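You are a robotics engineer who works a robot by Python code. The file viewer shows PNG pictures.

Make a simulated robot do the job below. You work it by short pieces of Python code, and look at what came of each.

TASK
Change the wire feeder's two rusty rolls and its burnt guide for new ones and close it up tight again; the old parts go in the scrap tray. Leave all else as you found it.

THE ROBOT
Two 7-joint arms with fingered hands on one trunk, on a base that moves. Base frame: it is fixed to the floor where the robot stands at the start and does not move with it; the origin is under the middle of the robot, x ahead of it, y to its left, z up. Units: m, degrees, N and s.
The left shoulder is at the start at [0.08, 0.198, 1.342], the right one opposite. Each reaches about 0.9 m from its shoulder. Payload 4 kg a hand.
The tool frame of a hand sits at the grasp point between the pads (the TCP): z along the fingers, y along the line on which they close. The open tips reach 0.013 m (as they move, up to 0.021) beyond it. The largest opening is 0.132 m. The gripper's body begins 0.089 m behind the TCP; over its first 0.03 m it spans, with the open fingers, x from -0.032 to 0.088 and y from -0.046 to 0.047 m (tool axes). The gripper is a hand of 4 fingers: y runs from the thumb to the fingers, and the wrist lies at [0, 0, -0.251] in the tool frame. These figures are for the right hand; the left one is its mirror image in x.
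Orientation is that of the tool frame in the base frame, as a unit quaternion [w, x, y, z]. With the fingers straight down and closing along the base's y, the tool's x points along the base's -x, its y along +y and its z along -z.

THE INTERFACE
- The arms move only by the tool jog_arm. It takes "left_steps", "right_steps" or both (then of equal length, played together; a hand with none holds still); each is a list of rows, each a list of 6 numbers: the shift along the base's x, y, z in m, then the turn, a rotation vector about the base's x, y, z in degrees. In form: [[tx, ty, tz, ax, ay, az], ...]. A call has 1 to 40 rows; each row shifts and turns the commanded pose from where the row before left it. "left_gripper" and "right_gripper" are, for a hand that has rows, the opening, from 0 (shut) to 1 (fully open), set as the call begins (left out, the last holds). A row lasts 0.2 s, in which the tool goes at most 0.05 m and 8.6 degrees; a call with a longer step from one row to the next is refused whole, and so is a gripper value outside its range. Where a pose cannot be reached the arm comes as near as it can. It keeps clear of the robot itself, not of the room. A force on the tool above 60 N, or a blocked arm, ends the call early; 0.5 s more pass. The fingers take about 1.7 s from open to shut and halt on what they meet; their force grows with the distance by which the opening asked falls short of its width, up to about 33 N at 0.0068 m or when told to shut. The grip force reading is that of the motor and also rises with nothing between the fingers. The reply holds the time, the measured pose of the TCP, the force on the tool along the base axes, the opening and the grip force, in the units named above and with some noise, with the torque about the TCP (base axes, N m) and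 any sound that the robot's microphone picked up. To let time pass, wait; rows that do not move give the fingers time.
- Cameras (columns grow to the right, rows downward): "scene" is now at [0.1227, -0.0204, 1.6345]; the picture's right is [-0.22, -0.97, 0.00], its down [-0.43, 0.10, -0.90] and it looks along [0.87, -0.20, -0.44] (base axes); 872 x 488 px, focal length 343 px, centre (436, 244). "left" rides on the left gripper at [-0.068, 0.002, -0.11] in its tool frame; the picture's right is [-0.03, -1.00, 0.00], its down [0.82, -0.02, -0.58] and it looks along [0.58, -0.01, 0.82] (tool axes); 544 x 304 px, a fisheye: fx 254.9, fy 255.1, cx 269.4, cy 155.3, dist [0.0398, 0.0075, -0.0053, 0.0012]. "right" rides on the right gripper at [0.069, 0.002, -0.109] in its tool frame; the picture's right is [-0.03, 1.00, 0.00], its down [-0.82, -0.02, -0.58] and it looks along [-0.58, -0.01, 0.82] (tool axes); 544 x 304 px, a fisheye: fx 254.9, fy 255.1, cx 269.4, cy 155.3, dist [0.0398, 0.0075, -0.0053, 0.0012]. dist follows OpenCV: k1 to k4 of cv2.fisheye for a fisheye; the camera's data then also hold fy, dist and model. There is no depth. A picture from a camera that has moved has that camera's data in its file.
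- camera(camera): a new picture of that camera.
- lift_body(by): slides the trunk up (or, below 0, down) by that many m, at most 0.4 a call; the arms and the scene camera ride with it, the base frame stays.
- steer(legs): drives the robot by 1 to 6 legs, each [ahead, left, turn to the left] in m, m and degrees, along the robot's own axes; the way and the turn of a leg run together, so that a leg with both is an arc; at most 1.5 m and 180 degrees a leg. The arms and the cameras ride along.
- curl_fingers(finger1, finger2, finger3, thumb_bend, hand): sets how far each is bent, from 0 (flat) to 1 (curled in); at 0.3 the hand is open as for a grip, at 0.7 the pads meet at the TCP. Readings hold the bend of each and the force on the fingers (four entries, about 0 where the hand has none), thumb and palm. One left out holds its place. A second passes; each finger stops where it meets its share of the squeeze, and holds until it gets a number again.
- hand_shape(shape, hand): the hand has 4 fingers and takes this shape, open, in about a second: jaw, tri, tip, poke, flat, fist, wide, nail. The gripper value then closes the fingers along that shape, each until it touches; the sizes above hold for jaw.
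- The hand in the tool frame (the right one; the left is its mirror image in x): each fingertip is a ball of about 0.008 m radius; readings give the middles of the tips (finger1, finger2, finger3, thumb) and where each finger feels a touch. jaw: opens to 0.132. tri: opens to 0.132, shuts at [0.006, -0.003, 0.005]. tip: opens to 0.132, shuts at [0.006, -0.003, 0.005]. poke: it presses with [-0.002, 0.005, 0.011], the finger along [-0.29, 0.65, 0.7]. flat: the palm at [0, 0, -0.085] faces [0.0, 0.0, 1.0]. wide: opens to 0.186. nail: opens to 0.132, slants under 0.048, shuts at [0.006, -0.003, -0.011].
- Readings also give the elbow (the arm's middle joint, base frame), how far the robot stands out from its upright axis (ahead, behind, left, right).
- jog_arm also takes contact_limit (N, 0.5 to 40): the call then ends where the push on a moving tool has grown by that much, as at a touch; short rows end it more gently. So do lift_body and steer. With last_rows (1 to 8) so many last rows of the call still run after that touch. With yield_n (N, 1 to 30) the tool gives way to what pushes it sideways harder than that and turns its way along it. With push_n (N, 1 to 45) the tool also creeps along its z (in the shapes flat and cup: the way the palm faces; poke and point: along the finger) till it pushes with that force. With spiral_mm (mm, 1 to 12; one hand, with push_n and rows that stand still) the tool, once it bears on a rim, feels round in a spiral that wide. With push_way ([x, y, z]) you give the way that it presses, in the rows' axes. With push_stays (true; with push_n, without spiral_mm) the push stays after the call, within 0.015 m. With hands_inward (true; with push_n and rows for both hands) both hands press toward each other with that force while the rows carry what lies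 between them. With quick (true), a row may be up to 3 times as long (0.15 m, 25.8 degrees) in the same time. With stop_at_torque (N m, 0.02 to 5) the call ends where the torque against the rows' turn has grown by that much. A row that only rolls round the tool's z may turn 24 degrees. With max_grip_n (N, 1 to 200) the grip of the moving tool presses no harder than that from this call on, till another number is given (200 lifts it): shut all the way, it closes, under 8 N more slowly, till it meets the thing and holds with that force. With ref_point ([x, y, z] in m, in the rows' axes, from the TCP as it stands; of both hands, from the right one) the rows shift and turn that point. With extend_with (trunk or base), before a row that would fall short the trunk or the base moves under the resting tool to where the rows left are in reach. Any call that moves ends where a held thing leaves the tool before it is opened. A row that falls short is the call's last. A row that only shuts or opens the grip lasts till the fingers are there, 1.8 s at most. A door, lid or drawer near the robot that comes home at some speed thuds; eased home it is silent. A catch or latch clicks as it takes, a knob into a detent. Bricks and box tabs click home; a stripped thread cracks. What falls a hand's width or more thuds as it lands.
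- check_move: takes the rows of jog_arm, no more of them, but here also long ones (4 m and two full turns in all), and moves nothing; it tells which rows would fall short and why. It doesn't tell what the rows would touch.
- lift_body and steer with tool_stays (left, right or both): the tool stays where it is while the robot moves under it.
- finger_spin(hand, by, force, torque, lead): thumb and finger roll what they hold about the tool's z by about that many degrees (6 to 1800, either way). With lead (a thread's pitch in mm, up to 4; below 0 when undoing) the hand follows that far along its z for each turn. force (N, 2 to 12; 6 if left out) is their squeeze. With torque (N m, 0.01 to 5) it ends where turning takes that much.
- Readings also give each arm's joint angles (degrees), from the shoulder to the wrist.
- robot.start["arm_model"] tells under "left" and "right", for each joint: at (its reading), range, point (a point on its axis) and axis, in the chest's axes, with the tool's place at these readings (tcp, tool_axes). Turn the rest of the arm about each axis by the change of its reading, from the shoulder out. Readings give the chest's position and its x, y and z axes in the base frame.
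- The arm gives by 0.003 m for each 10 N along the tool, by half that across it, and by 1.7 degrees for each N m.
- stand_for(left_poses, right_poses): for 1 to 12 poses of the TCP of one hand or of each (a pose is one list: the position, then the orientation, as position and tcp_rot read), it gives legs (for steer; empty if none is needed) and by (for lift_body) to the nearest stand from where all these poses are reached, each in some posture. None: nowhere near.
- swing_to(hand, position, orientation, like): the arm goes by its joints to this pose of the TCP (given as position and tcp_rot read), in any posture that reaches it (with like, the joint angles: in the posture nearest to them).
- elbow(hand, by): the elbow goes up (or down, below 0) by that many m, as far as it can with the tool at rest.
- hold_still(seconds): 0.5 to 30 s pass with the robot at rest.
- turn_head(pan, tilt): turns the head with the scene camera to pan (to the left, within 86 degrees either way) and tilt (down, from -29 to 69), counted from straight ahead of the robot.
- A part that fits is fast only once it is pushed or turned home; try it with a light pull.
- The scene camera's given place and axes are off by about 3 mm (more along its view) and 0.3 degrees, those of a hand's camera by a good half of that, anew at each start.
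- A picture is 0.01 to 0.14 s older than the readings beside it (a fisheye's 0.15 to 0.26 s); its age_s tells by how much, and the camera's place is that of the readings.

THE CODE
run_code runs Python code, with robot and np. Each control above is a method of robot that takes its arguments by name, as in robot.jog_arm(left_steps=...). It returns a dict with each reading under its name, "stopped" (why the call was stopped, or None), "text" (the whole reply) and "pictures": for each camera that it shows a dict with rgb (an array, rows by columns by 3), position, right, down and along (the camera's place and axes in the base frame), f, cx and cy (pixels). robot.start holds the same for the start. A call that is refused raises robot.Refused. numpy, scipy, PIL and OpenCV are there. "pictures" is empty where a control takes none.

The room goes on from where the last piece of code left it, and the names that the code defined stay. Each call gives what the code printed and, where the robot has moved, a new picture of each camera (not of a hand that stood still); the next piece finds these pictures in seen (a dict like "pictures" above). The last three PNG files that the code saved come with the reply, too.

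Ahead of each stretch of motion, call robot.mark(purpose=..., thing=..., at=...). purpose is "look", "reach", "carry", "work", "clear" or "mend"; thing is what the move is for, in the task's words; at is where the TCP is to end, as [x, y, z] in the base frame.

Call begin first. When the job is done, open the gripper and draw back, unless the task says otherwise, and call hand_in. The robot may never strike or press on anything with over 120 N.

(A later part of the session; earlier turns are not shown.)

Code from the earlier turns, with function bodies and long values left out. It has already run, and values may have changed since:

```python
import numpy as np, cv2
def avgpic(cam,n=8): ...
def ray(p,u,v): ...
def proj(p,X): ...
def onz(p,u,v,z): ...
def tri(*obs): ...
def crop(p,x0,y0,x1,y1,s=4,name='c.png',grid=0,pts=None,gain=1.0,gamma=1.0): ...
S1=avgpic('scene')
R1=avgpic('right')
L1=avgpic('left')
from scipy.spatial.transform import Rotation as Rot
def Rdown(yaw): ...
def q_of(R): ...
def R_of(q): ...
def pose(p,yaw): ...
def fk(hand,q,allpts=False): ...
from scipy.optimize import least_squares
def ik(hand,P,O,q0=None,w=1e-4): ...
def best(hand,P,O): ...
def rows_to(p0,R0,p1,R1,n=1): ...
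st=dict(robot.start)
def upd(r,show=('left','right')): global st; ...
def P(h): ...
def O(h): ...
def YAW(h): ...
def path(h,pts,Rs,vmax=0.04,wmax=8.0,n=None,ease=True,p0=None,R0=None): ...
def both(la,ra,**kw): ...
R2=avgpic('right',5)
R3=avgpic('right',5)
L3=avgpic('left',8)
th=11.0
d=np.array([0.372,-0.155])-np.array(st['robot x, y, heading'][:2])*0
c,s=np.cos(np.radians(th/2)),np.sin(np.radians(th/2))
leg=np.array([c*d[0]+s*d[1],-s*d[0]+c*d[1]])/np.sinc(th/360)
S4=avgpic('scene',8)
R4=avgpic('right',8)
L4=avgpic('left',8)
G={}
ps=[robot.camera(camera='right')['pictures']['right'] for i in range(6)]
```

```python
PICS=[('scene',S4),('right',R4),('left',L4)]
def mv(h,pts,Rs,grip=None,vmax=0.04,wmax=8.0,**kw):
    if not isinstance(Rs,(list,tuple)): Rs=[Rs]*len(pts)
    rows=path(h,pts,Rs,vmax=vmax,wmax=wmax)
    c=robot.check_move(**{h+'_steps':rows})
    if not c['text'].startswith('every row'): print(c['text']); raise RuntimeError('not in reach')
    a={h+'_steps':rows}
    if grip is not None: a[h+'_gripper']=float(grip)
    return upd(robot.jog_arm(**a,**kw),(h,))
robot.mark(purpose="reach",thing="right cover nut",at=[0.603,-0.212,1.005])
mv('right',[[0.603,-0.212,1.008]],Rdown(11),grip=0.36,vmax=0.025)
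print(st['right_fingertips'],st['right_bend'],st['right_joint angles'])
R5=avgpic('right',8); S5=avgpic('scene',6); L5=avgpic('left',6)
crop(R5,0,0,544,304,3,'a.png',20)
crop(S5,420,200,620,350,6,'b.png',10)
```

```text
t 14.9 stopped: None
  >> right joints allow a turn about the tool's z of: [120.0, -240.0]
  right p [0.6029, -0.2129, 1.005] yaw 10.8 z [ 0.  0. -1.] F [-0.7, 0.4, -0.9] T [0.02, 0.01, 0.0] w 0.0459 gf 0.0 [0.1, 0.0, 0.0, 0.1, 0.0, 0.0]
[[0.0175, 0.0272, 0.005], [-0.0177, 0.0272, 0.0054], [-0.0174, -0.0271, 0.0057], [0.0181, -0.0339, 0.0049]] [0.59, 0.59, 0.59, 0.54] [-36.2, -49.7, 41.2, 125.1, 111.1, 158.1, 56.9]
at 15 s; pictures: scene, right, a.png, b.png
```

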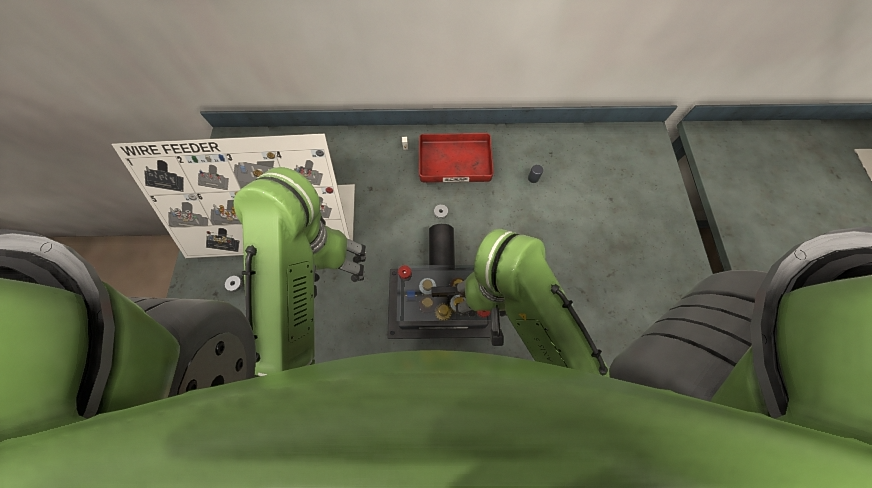

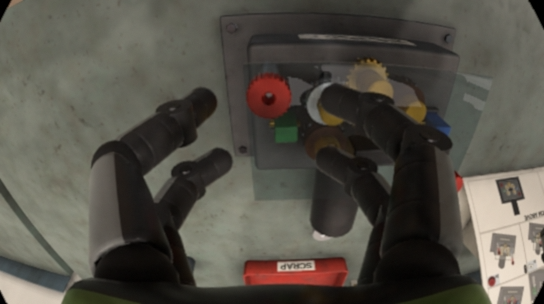

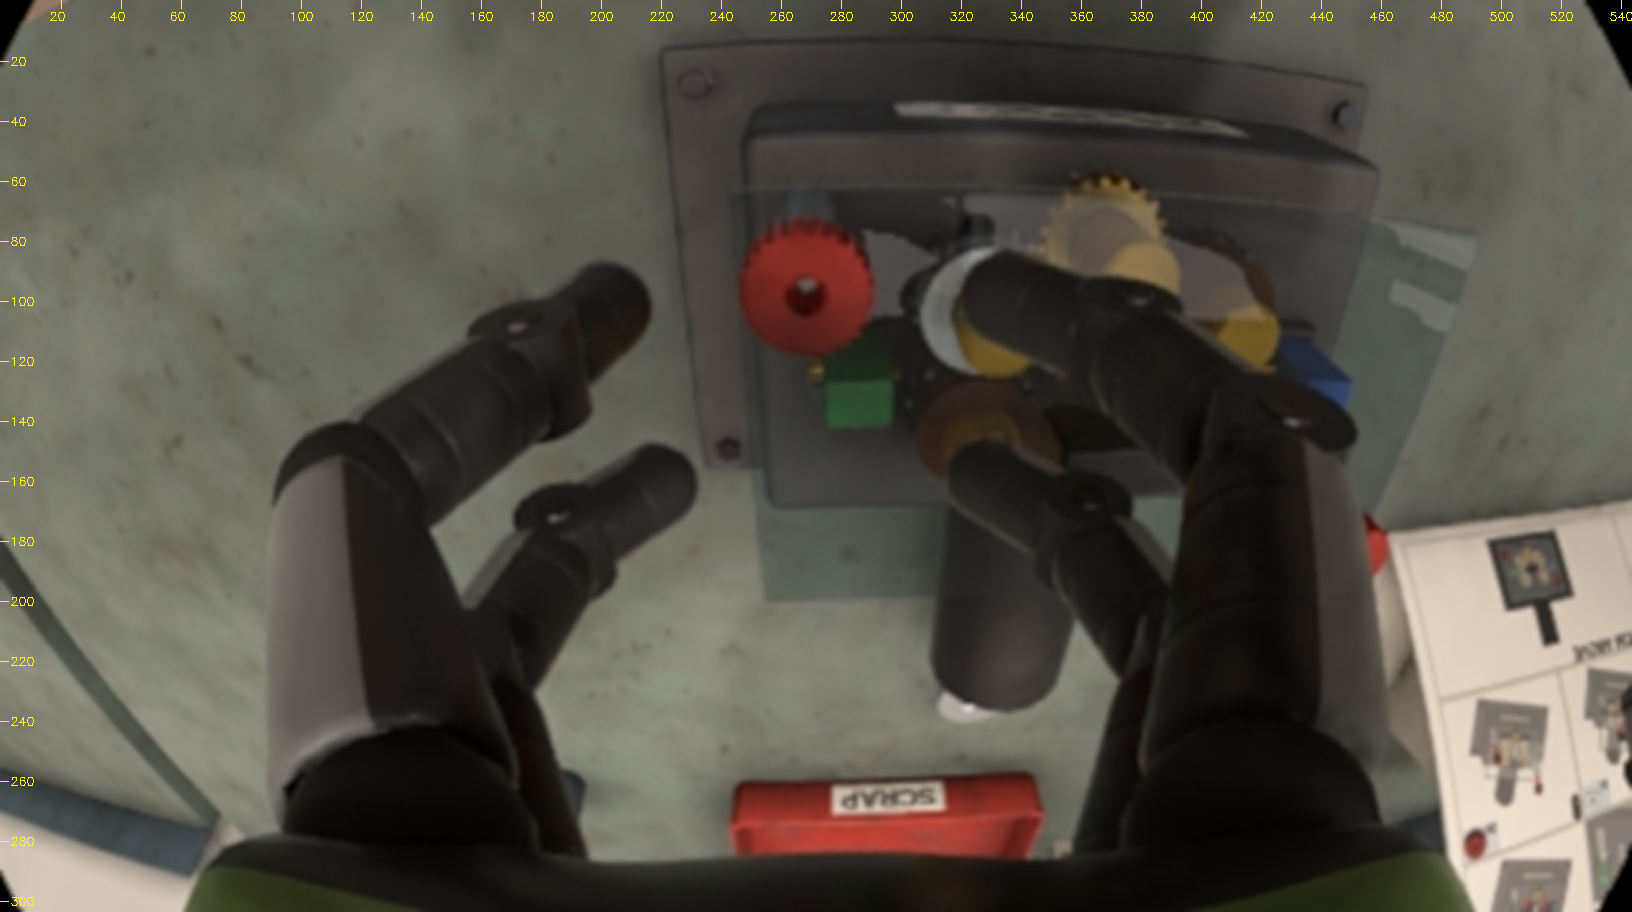

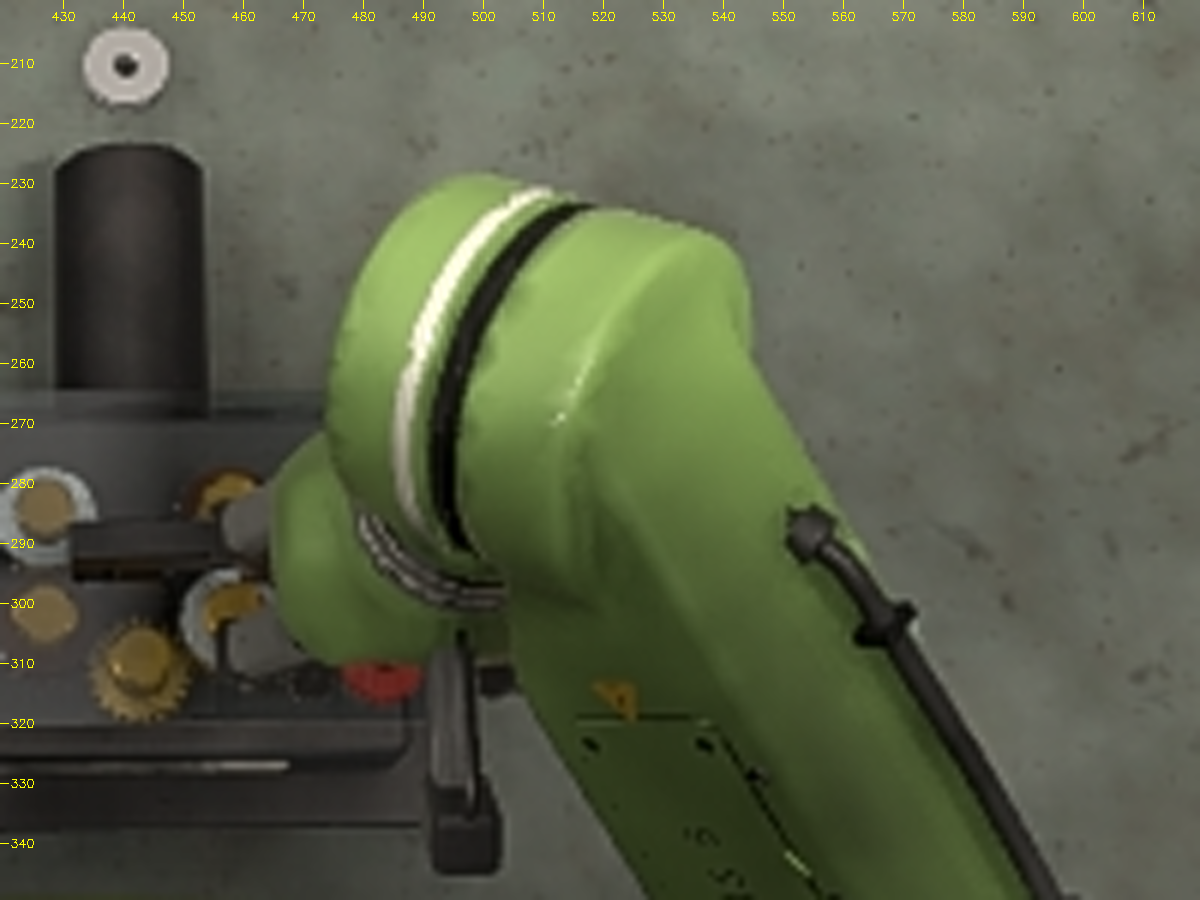

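```python
def toolcam(p,h):
    q=dict(p); Ri=O(h).inv()
    q['position']=Ri.apply(p['position']-P(h))
    for k in ['right','down','along']: q[k]=Ri.apply(p[k])
    return q
T5=toolcam(R5,'right'); print({k:T5[k] for k in ['position','right','down','along']})
def sph(p,C,r,n=40):
    d=C-p['position'];D=np.linalg.norm(d);d=d/D
    a=np.cross(d,[0.3,0.5,0.8]);a/=np.linalg.norm(a);b=np.cross(d,a)
    s=r/D; t=np.linspace(0,2*np.pi,n,endpoint=False)
    return proj(p,p['position']+d*np.sqrt(1-s*s)+s*(np.outer(np.cos(t),a)+np.outer(np.sin(t),b)))
pts=np.vstack([sph(T5,np.array(c),0.008) for c in st['right_fingertips']])
crop(R5,170,70,370,190,7,'a.png',10,pts=pts,gamma=0.7)
def onplane(p,u,v,n,c):
    o,d=ray(p,u,v); n=np.array(n,float); return o+d*(c-o@n)/(d@n)
for nm,(u,v),x in [('f1 dip',(378,97.5),0.027),('f1 pip',(431,137),0.029),('th dip',(172,108),0.027),('f2 dip',(363,166),-0.009),('f3 dip',(185,171),-0.009)]:
    print(nm,onplane(T5,u,v,[1,0,0],x))
crop(R5,235,55,310,150,10,'b.png',10)
crop(L5,0,0,215,150,7,'c.png',10,gamma=0.75)
```

```text
{'position': array([ 0.0693,  0.0016, -0.1097]), 'right': array([-0.0252,  0.9996, -0.0011]), 'down': array([-0.8151, -0.0212, -0.5788]), 'along': array([-0.5787, -0.0136,  0.8155])}
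f1 dip [ 0.027   0.0501 -0.0065]
f1 pip [ 0.029   0.0555 -0.0442]
th dip [ 0.027  -0.0411 -0.0135]
f2 dip [-0.009   0.0478 -0.0106]
f3 dip [-0.009  -0.0434 -0.0116]
at 15 s; pictures: a.png, b.png, c.png
```

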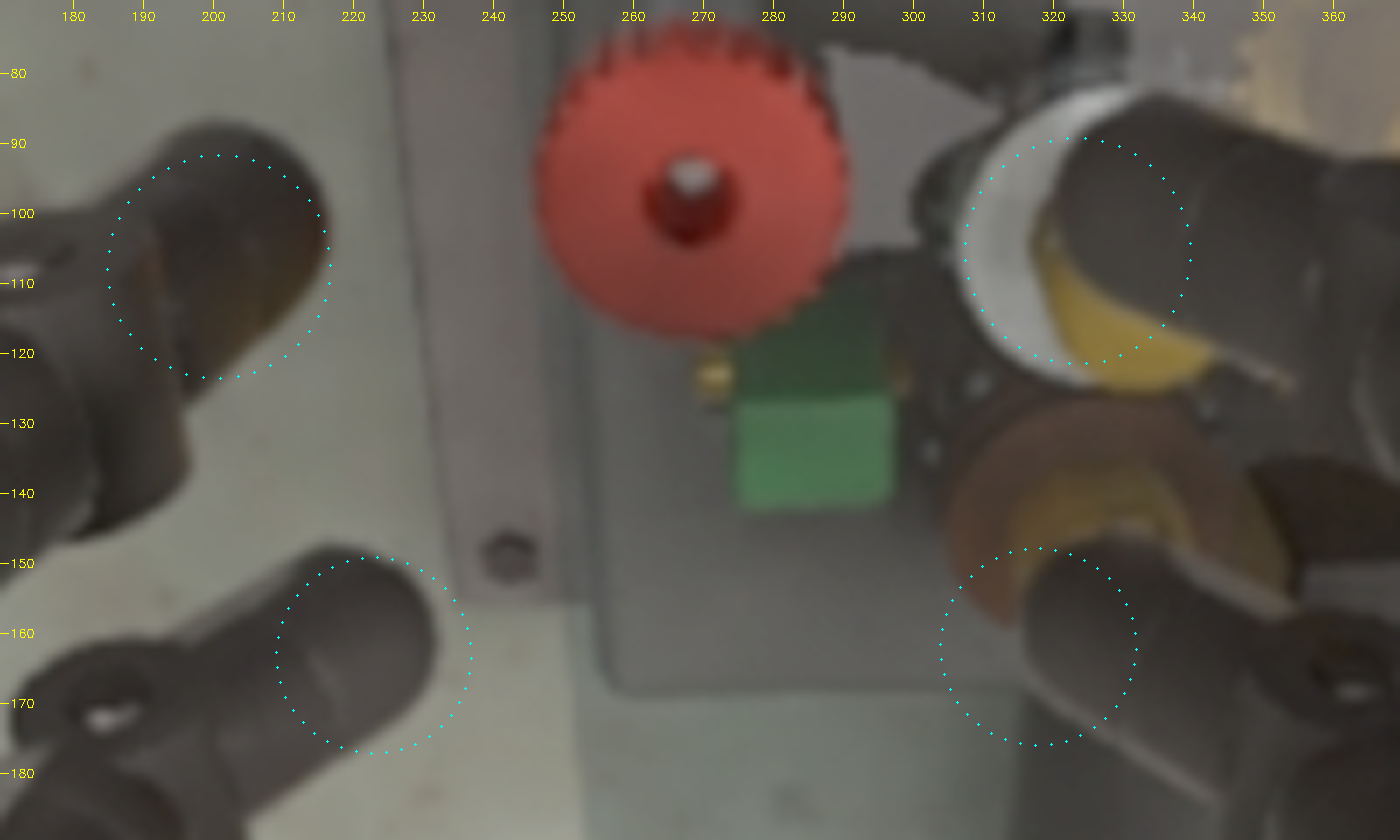

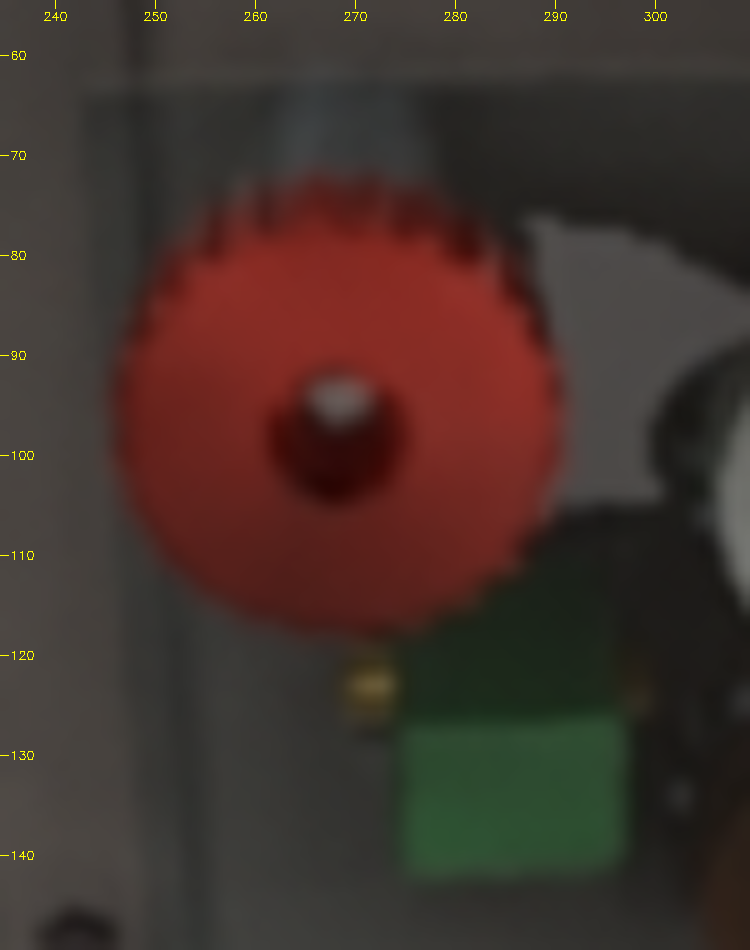

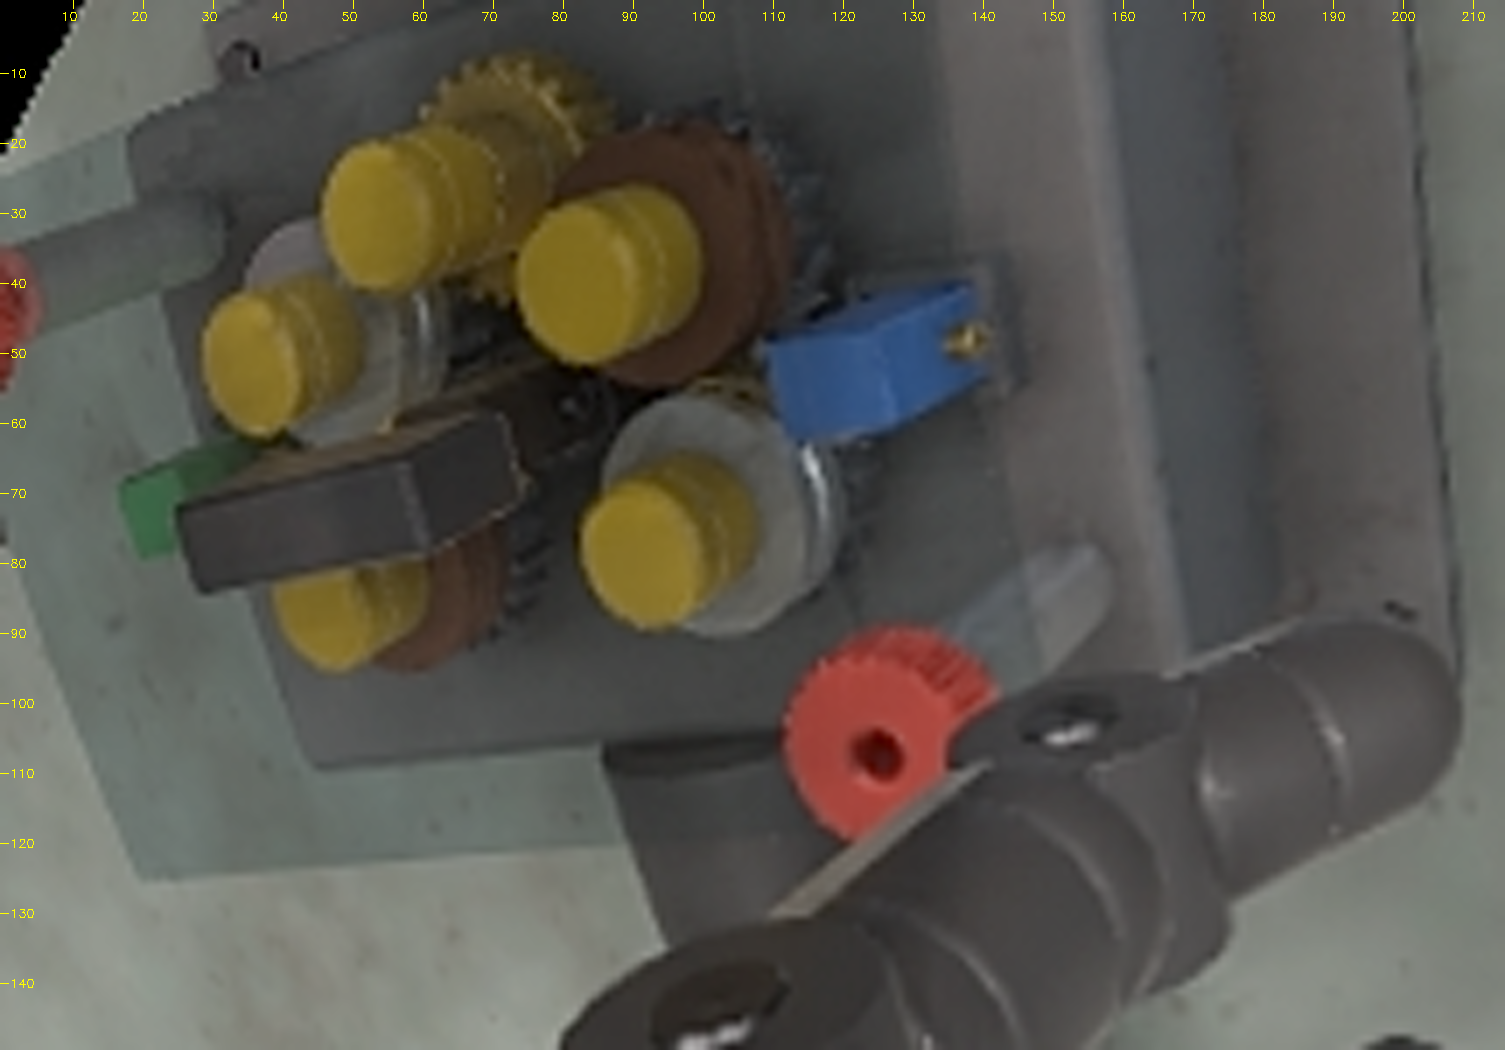

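```python
def withrgb(T,p): q=dict(T); q['rgb']=p['rgb']; return q
def tips(w): 
    y=w/2+0.008; return [[0.018,y,0.005],[-0.018,y,0.005],[-0.018,-y,0.005],[0.018,-y,0.005]]
TL=toolcam(L5,'left'); print({k:TL[k] for k in ['position','right','down','along']})
crop(R3,150,70,400,200,6,'a.png',10,pts=np.vstack([sph(T5,np.array(c),0.008) for c in tips(0.059)]),gamma=0.6)
crop(L3,150,70,400,200,6,'b.png',10,pts=np.vstack([sph(TL,np.array(c),0.008) for c in tips(0.0595)]),gamma=0.6)
crop(L1,90,70,450,200,4,'c.png',10,pts=np.vstack([sph(TL,np.array(c),0.008) for c in tips(0.132)]),gamma=0.6)
print(st['left_fingertips'])
```

```text
{'position': array([-0.0682,  0.0012, -0.1113]), 'right': array([-0.0269, -0.9996,  0.0009]), 'down': array([ 0.8153, -0.0225, -0.5785]), 'along': array([ 0.5784, -0.0148,  0.8158])}
[[-0.0181, 0.0379, 0.005], [0.0183, 0.0378, 0.0047], [0.0189, -0.0378, 0.005], [-0.0186, -0.0378, 0.005]]
at 15 s; pictures: a.png, b.png, c.png
```

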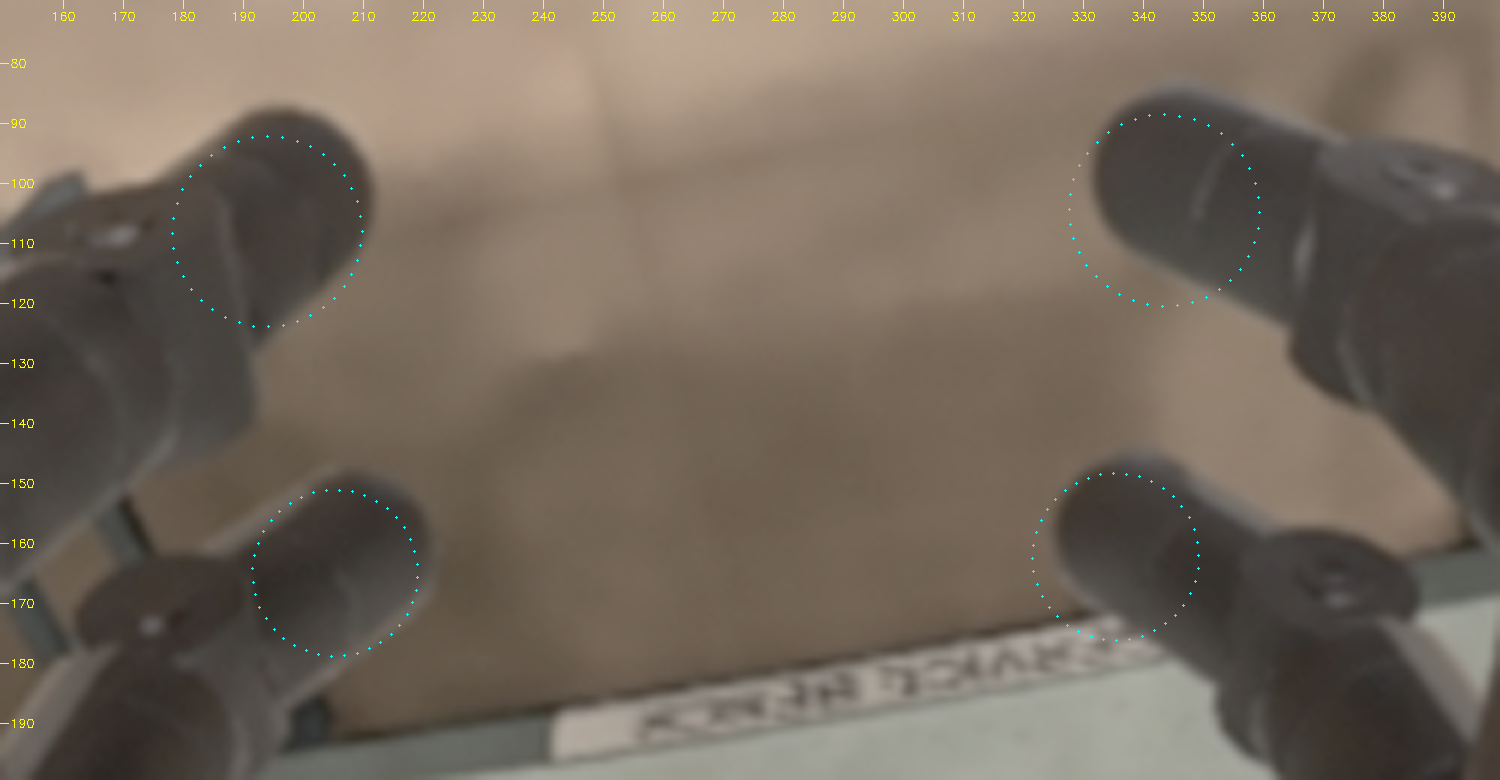

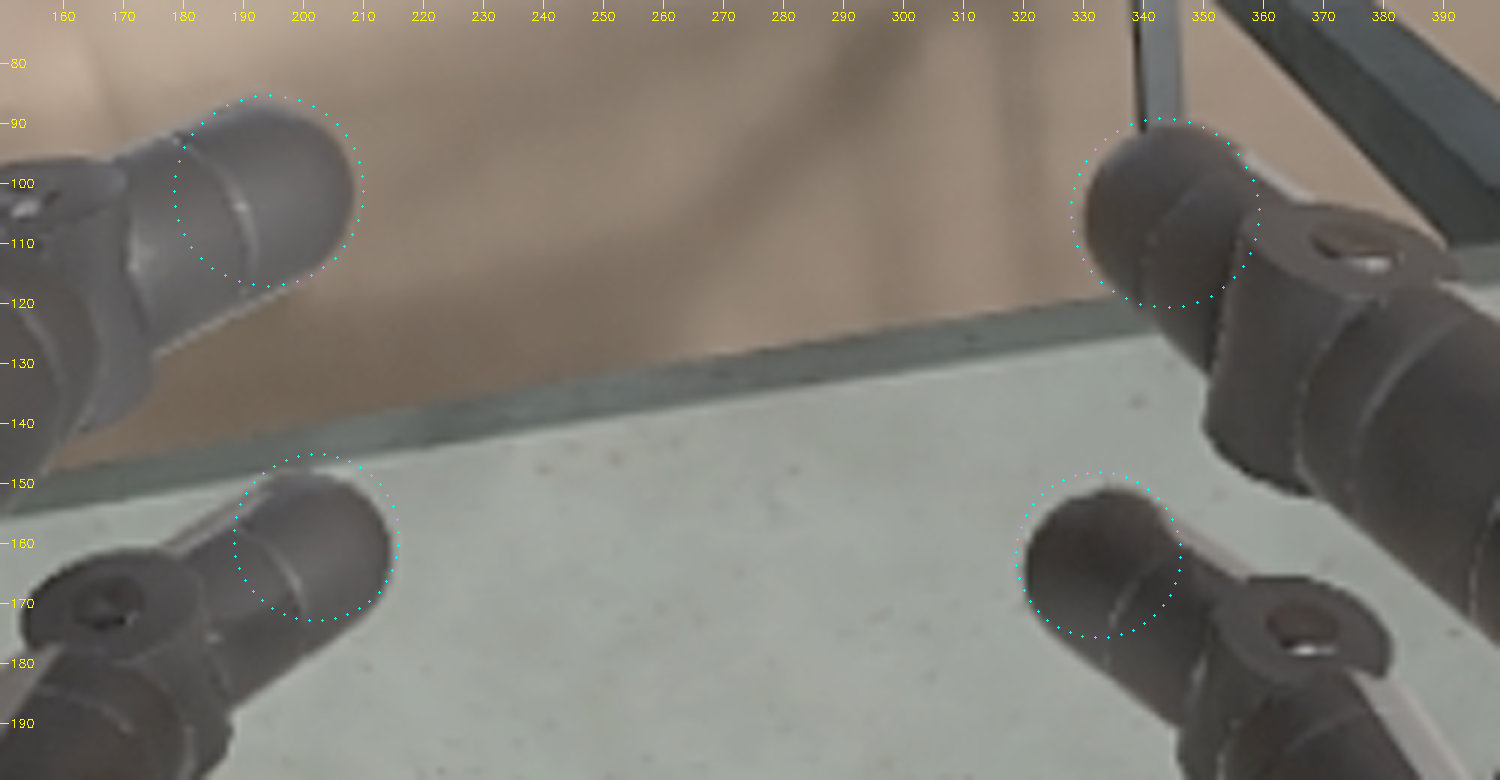

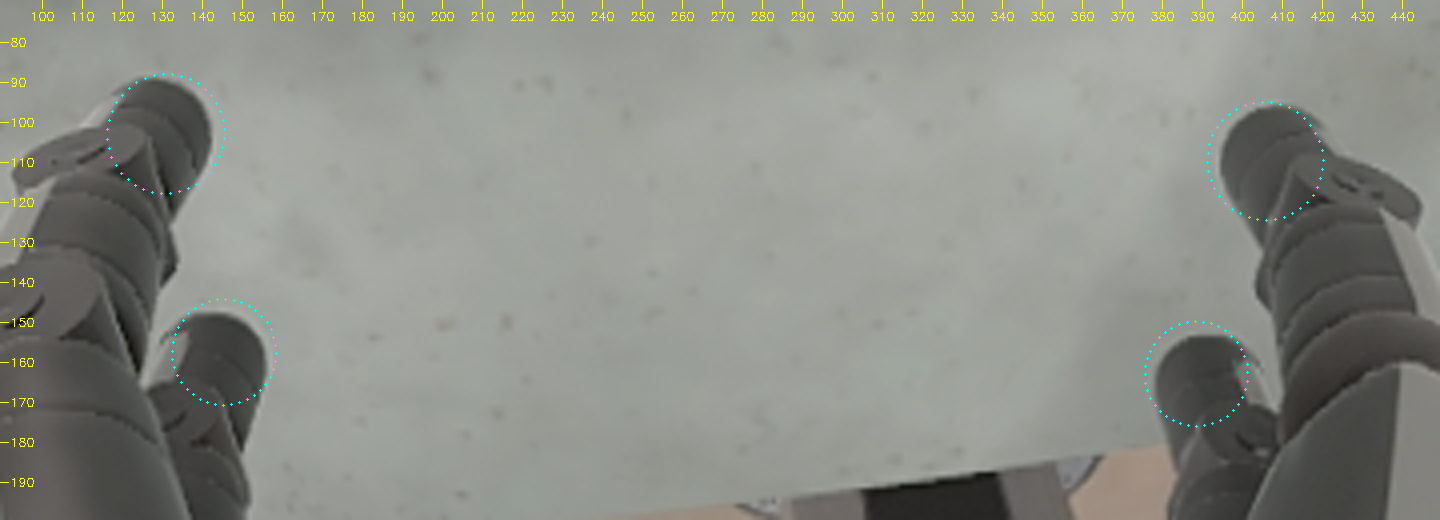

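```python
upd(robot.hold_still(seconds=0.5))
print(st['right_fingertips'],st['right_bend'],st['chest position'],st['chest axes'],st['robot x, y, heading'])
R6=avgpic('right',8); T6=toolcam(R6,'right')
print(R6['position']-R5['position'],R6['age_s'])
pts=np.vstack([sph(T6,np.array(c),0.008) for c in st['right_fingertips']])
crop(R6,170,70,370,190,7,'a.png',10,pts=pts,gamma=0.7)
```

```text
t 15.4 stopped: None
  left p [0.6093, 0.0794, 1.0528] yaw -170.1 z [-0.     0.004 -1.   ] F [-0.4, -0.1, -0.6] T [-0.01, -0.01, -0.02] w 0.0595 gf 0.0 [0.0, 0.0, 0.0, 0.0, 0.0, 0.1]
  right p [0.6025, -0.2131, 1.0073] yaw 10.8 z [-0.     0.002 -1.   ] F [0.0, -0.1, -0.3] T [-0.02, 0.03, 0.01] w 0.0475 gf 0.0 [0.1, 0.0, 0.0, 0.0, 0.0, 0.0]
[[0.0183, 0.0315, 0.0054], [-0.0178, 0.0303, 0.0047], [-0.0181, -0.0311, 0.0057], [0.0183, -0.0324, 0.0054]] [0.56, 0.56, 0.56, 0.55] [0.3701, -0.158, 1.4316] [[0.9838, 0.1792, -0.0001], [-0.1792, 0.9838, 0.0], [0.0001, 0.0, 1.0]] [0.3686, -0.1579, 10.4]
[-0.0001 -0.0001  0.0022] 0.183
at 15 s; pictures: scene, a.png
```

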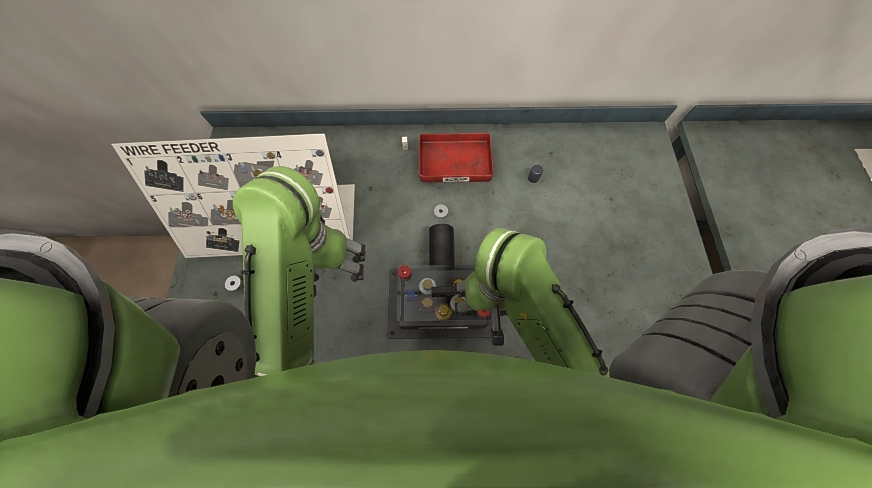

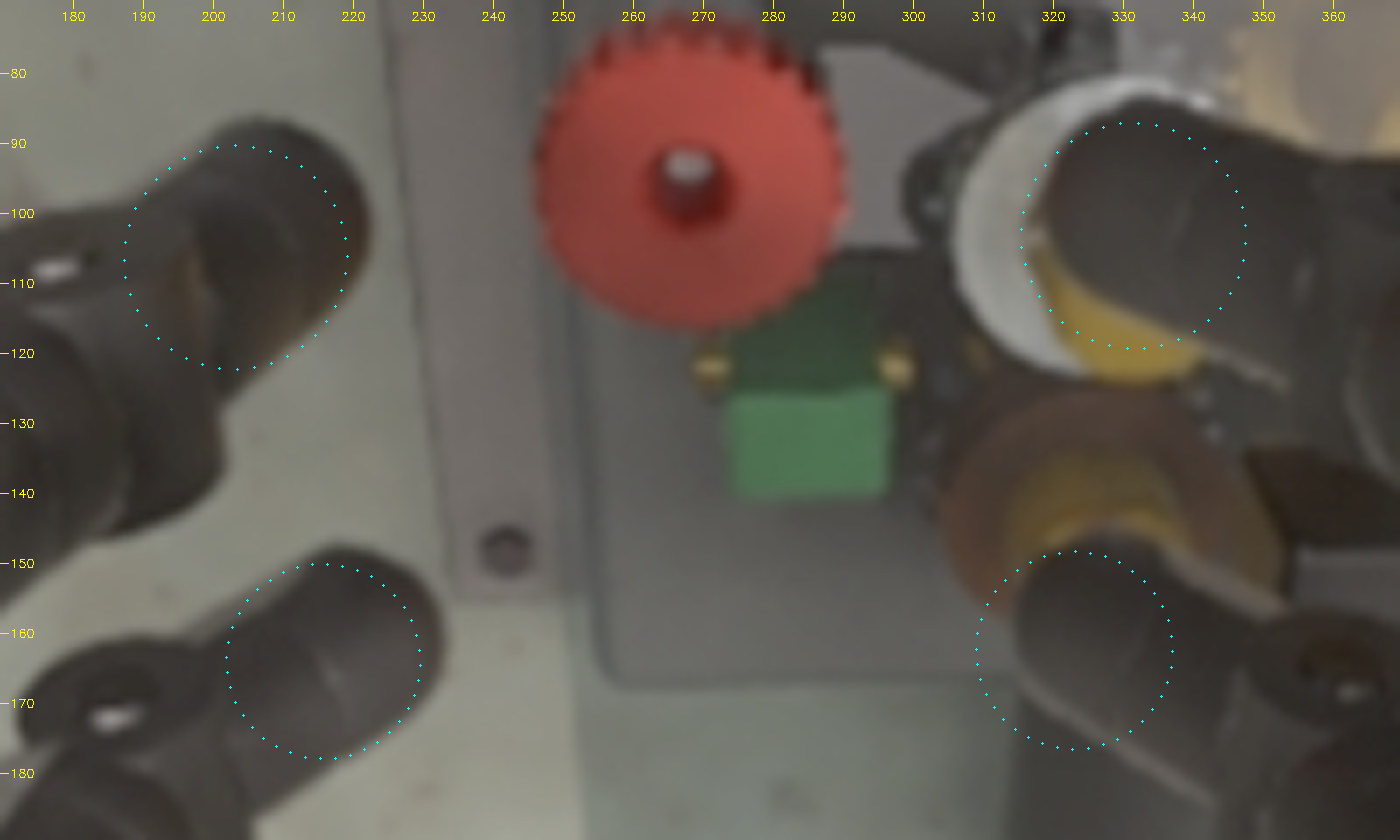

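```python
from scipy.ndimage import map_coordinates, gaussian_filter
def samp(img,uv):
    return np.stack([map_coordinates(img[...,c],[uv[...,1],uv[...,0]],order=1,mode='nearest') for c in range(3)],-1)
def edge_pts(p,uv,nrm,rng=5,sig=0.6,fn=None):
    img=gaussian_filter(p['rgb'].astype(float),(sig,sig,0))
    s=np.arange(-rng,rng+.01,0.1)
    g=samp(img,uv[:,None,:]+s[None,:,None]*nrm[:,None,:])
    if fn is None: d=np.linalg.norm(g[:,10:]-g[:,:-10],axis=2)
    else:
        g=fn(g); d=g[:,10:]-g[:,:-10]
    ss=s[5:-5]; k=d.argmax(1)
    return uv+ss[k][:,None]*nrm, d.max(1)
NOM={'right':{k:T6[k] for k in T6 if k!='rgb'},'left':{k:v for k,v in toolcam(robot.camera(camera='left')['pictures']['left'],'left').items() if k!='rgb'}}
def adj(p,c):
    q=dict(p); B=np.array([p['right'],p['down'],p['along']]).T
    u,s,vt=np.linalg.svd(B); B=u@vt
    q['position']=p['position']+B@c[:3]; B2=B@Rot.from_rotvec(c[3:6]).as_matrix()
    q['right'],q['down'],q['along']=B2.T; return q
TIPOBS={'right':[],'left':[]}
for h,lst,off in [('right',[(R1,.1318),(R2,.1318),(R3,.059),(R6,.0475)],np.array([3.5,-3.7])),('left',[(L1,.1319),(L3,.0595),(L5,.0595)],np.array([0,1.]))]:
    for p,w in lst:
        for c in tips(w):
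            c=np.array(c); cen=proj(NOM[h],c); uv=sph(NOM[h],c,0.0074,48); n=(uv-cen); n/=np.linalg.norm(n,axis=1)[:,None]
            inward=np.array([np.sign(270-cen[0]),-0.55 if w<0.1 else -1.2]); inward/=np.linalg.norm(inward)
            m=n@inward>0.35
            e,s=edge_pts(p,uv[m]+off,n[m],3.5,fn=lambda g:g.mean(-1))
            for a,b in zip(e,s):
                if b>6: TIPOBS[h].append((c,a))
def tipres(h,c,r,dz=0):
    cam=adj(NOM[h],c); out=[]
    for C,e in TIPOBS[h]:
        o,d=ray(cam,*e); out.append(np.linalg.norm(np.cross(C-o,d))-r)
    return np.array(out)
CAL={}
for h in ['right','left']:
    s=least_squares(lambda x:np.r_[tipres(h,x[:6],x[6])/0.0008,x[:3]/0.002,x[3:6]/np.radians(0.18)],np.r_[np.zeros(6),0.0074],loss='soft_l1',x_scale=0.001)
    CAL[h]=s.x[:6]; print(h,len(TIPOBS[h]),s.x[:3]*1000,np.degrees(s.x[3:6]),s.x[6],np.std(tipres(h,s.x[:6],s.x[6])))
print(NOM['left'])
R6c=adj(R6,CAL['right']);R4c=adj(R4,CAL['right']);L4c=adj(L4,CAL['left']); L6=avgpic('left',6); L6c=adj(L6,CAL['left'])
print(tri((R6c,267.9,96.6),(R4c,400.6,53.0)))
print(tri((R6c,267.9,96.6),(R4c,400.6,53.0),(S4,483.4,309.0)))
print(tri((L4c,125,107.6),(R4c,503.3,140.2)))
print(tri((L4c,53,30.5),(R4c,460,61.5)),tri((L4c,35.5,51.5),(R4c,428.8,73.8)),tri((L4c,82,40),(R4c,479.5,78.5)))
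print('cover BR',tri((L4c,20,125.3),(R4c,359.7,149.3)))
crop(R6,230,10,500,210,5,'a.png',10,gamma=0.7)
```

```text
right 270 [-0.2377  2.1945  0.3248] [ 0.0997 -0.6841  0.1347] 0.00788951956736083 0.000405389264659098
left 208 [-0.5509  0.8478  0.1354] [ 0.0066 -0.0377  0.0433] 0.007713082362400249 0.00020382496943104826
{'position': array([-0.0684,  0.0007, -0.1078]), 'right': array([-0.027 , -0.9996, -0.    ]), 'down': array([ 0.8168, -0.0219, -0.5764]), 'along': array([ 0.5763, -0.0155,  0.8171]), 'f': 254.9, 'cx': 269.4, 'cy': 155.3, 'fy': 255.1, 'dist': array([ 0.0398,  0.0075, -0.0053,  0.0012]), 'model': 'fisheye', 'age_s': 0.218}
(array([ 0.5956, -0.2168,  0.9714]), [0.0002, 0.0002])
(array([ 0.5973, -0.215 ,  0.9679]), [0.0017, 0.0012, 0.002])
(array([ 0.6473, -0.0422,  0.9715]), [0.0004, 0.0004])
(array([ 0.5865, -0.1365,  0.9487]), [0.0006, 0.0006]) (array([ 0.6085, -0.167 ,  0.948 ]), [0.0004, 0.0004]) (array([ 0.5955, -0.1006,  0.9475]), [0.0002, 0.0002])
cover BR (array([ 0.6982, -0.2147,  0.9572]), [0.0005, 0.0005])
at 15 s; pictures: a.png
```

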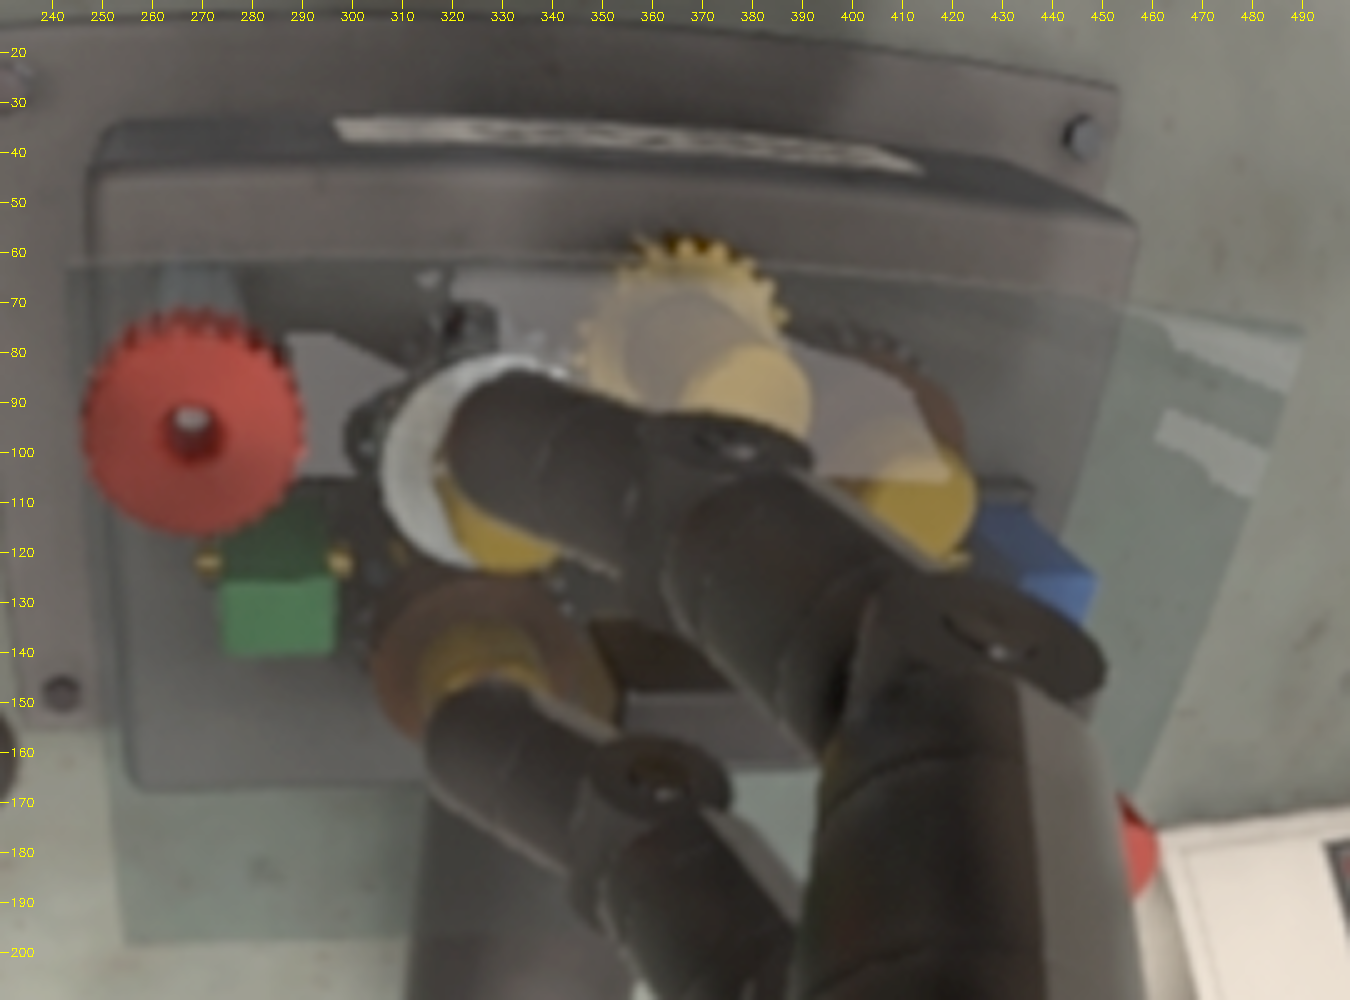

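```python
for p in (L4,L5,L6): print(p['position'],p['along'],p['age_s'])
print(st['left_position'],st['left_tcp_rot'],st['right_tcp_rot'])
for h in ['left','right']:
    p=robot.start['pictures'][h]; Ri=R_of(robot.start[h+'_tcp_rot']).inv()
    print(h,Ri.apply(p['position']-robot.start[h+'_position']),[Ri.apply(p[k]) for k in ['right','down','along']])
print(NOM['right'])
import inspect
print([a for a in dir(robot) if not a.startswith('_')])
```

```text
[0.5414 0.0662 1.1599] [ 0.5667  0.1173 -0.8156] 0.248
[0.5417 0.0662 1.1598] [ 0.567   0.117  -0.8155] 0.242
[0.5421 0.0666 1.1606] [ 0.5648  0.1173 -0.8168] 0.218
[0.6093, 0.0794, 1.0528] [-0.002, 0.996, 0.086, 0.0] [0.0, -0.094, 0.996, 0.001]
left [-0.0686  0.0024 -0.1102] [array([-0.0264, -0.9997, -0.0015]), array([ 0.8165, -0.0207, -0.577 ]), array([ 0.5768, -0.0165,  0.8168])]
right [ 0.0674  0.0016 -0.1098] [array([-0.0248,  0.9997, -0.0003]), array([-0.8158, -0.0205, -0.578 ]), array([-0.5778, -0.0141,  0.8159])]
{'position': array([ 0.069 ,  0.0019, -0.1096]), 'right': array([-0.0249,  0.9997, -0.0011]), 'down': array([-0.8155, -0.021 , -0.5785]), 'along': array([-0.5783, -0.0136,  0.8157]), 'f': 254.9, 'cx': 269.4, 'cy': 155.3, 'fy': 255.1, 'dist': array([ 0.0398,  0.0075, -0.0053,  0.0012]), 'model': 'fisheye', 'age_s': 0.183}
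['Refused', 'start']
at 15 s; pictures: none, as the robot has not moved
```

```python
NOM['left']['position']=np.array([-0.0684,0.002,-0.110]); NOM['left']['right']=np.array([-0.0268,-0.9996,0.]);NOM['left']['down']=np.array([0.8162,-0.0217,-0.5773]);NOM['left']['along']=np.array([0.5772,-0.0155,0.8165])
for h in ['right','left']:
    s=least_squares(lambda x:np.r_[tipres(h,x[:6],x[6])/0.002,x[:3]/0.002,x[3:6]/np.radians(0.18)],np.r_[np.zeros(6),0.0074],loss='soft_l1',x_scale=0.001)
    CAL[h]=s.x[:6]; print(h,len(TIPOBS[h]),s.x[:3]*1000,np.degrees(s.x[3:6]),s.x[6],np.std(tipres(h,s.x[:6],s.x[6])))
def Bm(p):
    B=np.array([p['right'],p['down'],p['along']]).T; u,s,vt=np.linalg.svd(B); return u@vt
def tcp_from(p,h):
    Rw=Bm(p)@Bm(NOM[h]).T
    return p['position']-Rw@NOM[h]['position'],Rot.from_matrix(Rw)
RAW={}
def look(h,n=6,name=None,sync=True):
    p=avgpic(h,n)
    if name: RAW[name]=(h,p)
    if h=='scene': return adj(p,CAL['scene']) if 'scene' in CAL else p
    t,R=tcp_from(p,h)
    print(h,'tcp by camera',t,'minus reading (mm)',(t-P(h))*1000,'z',R.apply([0,0,1]))
    if sync: st[h+'_position']=list(t); st[h+'_tcp_rot']=q_of(R)
    q=adj(p,CAL[h]); q['tcp']=t; q['R']=R; return q
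for nm,h,p in [('R4','right',R4),('R6','right',R6),('L4','left',L4),('L6','left',L6),('S4','scene',S4),('S5','scene',S5)]: RAW[nm]=(h,p)
R6c=adj(R6,CAL['right']);R4c=adj(R4,CAL['right']);L4c=adj(L4,CAL['left'])
nutR,res=tri((R6c,267.9,96.6),(R4c,400.6,53.0)); print(nutR,res,tri((L4c,125,107.6),(R4c,503.3,140.2)))
print(onz(R6c,267.9,96.6,0.9714))
Z3=[[0.]*6]*3
def mv(h,pts,Rs,grip=None,vmax=0.04,wmax=8.0,settle=3,**kw):
    if not isinstance(Rs,(list,tuple)): Rs=[Rs]*len(pts)
    rows=path(h,pts,Rs,vmax=vmax,wmax=wmax)+[[0.]*6]*settle
    c=robot.check_move(**{h+'_steps':rows})
    if not c['text'].startswith('every row'): print(c['text']); raise RuntimeError('not in reach')
    a={h+'_steps':rows}
    if grip is not None: a[h+'_gripper']=float(grip)
    return upd(robot.jog_arm(**a,**kw),(h,))
_=look('right',1)
n=onz(R6c,267.9,96.6,0.9714)
robot.mark(purpose="reach",thing="right cover nut",at=[n[0],n[1],0.973])
mv('right',[[n[0],n[1],0.992],[n[0],n[1],0.9745]],[Rdown(-60),Rdown(-90)],grip=0.19,vmax=0.008)
R7=look('right',name='R7'); print(st['right_fingertips'],st['right_joint angles'])
crop(R7,190,60,350,200,7,'a.png',10,gamma=0.7)
```

```text
right 270 [-1.5808  1.8939  0.3747] [-0.003  -0.1669  0.1174] 0.007933477508401711 0.00044596381224524525
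left 208 [ 0.6848 -0.4045  1.6558] [0.0138 0.0053 0.0186] 0.0076470407764402505 0.00021037106341961103
[ 0.5951 -0.2168  0.9724] [0.0001, 0.0001] (array([ 0.6461, -0.0396,  0.9717]), [0.0, 0.0])
[ 0.5954 -0.2168  0.9714]
right tcp by camera [ 0.6025 -0.2131  1.0073] minus reading (mm) [ 0. -0.  0.] z [-0.0002  0.002  -1.    ]
t 19.6 stopped: None
  >> right joints allow a turn about the tool's z of: [10.0, -350.0]
  right p [0.5962, -0.2163, 0.9757] yaw -90.0 z [-0.003  0.    -1.   ] F [-0.3, 0.1, 0.3] T [-0.01, 0.0, -0.02] w 0.0225 gf 0.1 [0.0, 0.0, 0.1, 0.0, 0.0, 0.0]
right tcp by camera [ 0.5945 -0.2162  0.976 ] minus reading (mm) [-1.7317  0.1318  0.3267] z [-0.0041  0.0011 -1.    ]
[[0.0179, 0.0205, 0.0054], [-0.0178, 0.0199, 0.0056], [-0.018, -0.0196, 0.0048], [0.0175, -0.0199, 0.0053]] [-37.0, -38.3, 18.7, 134.5, 115.0, 154.0, 162.2]
at 20 s; pictures: scene, right, a.png
```

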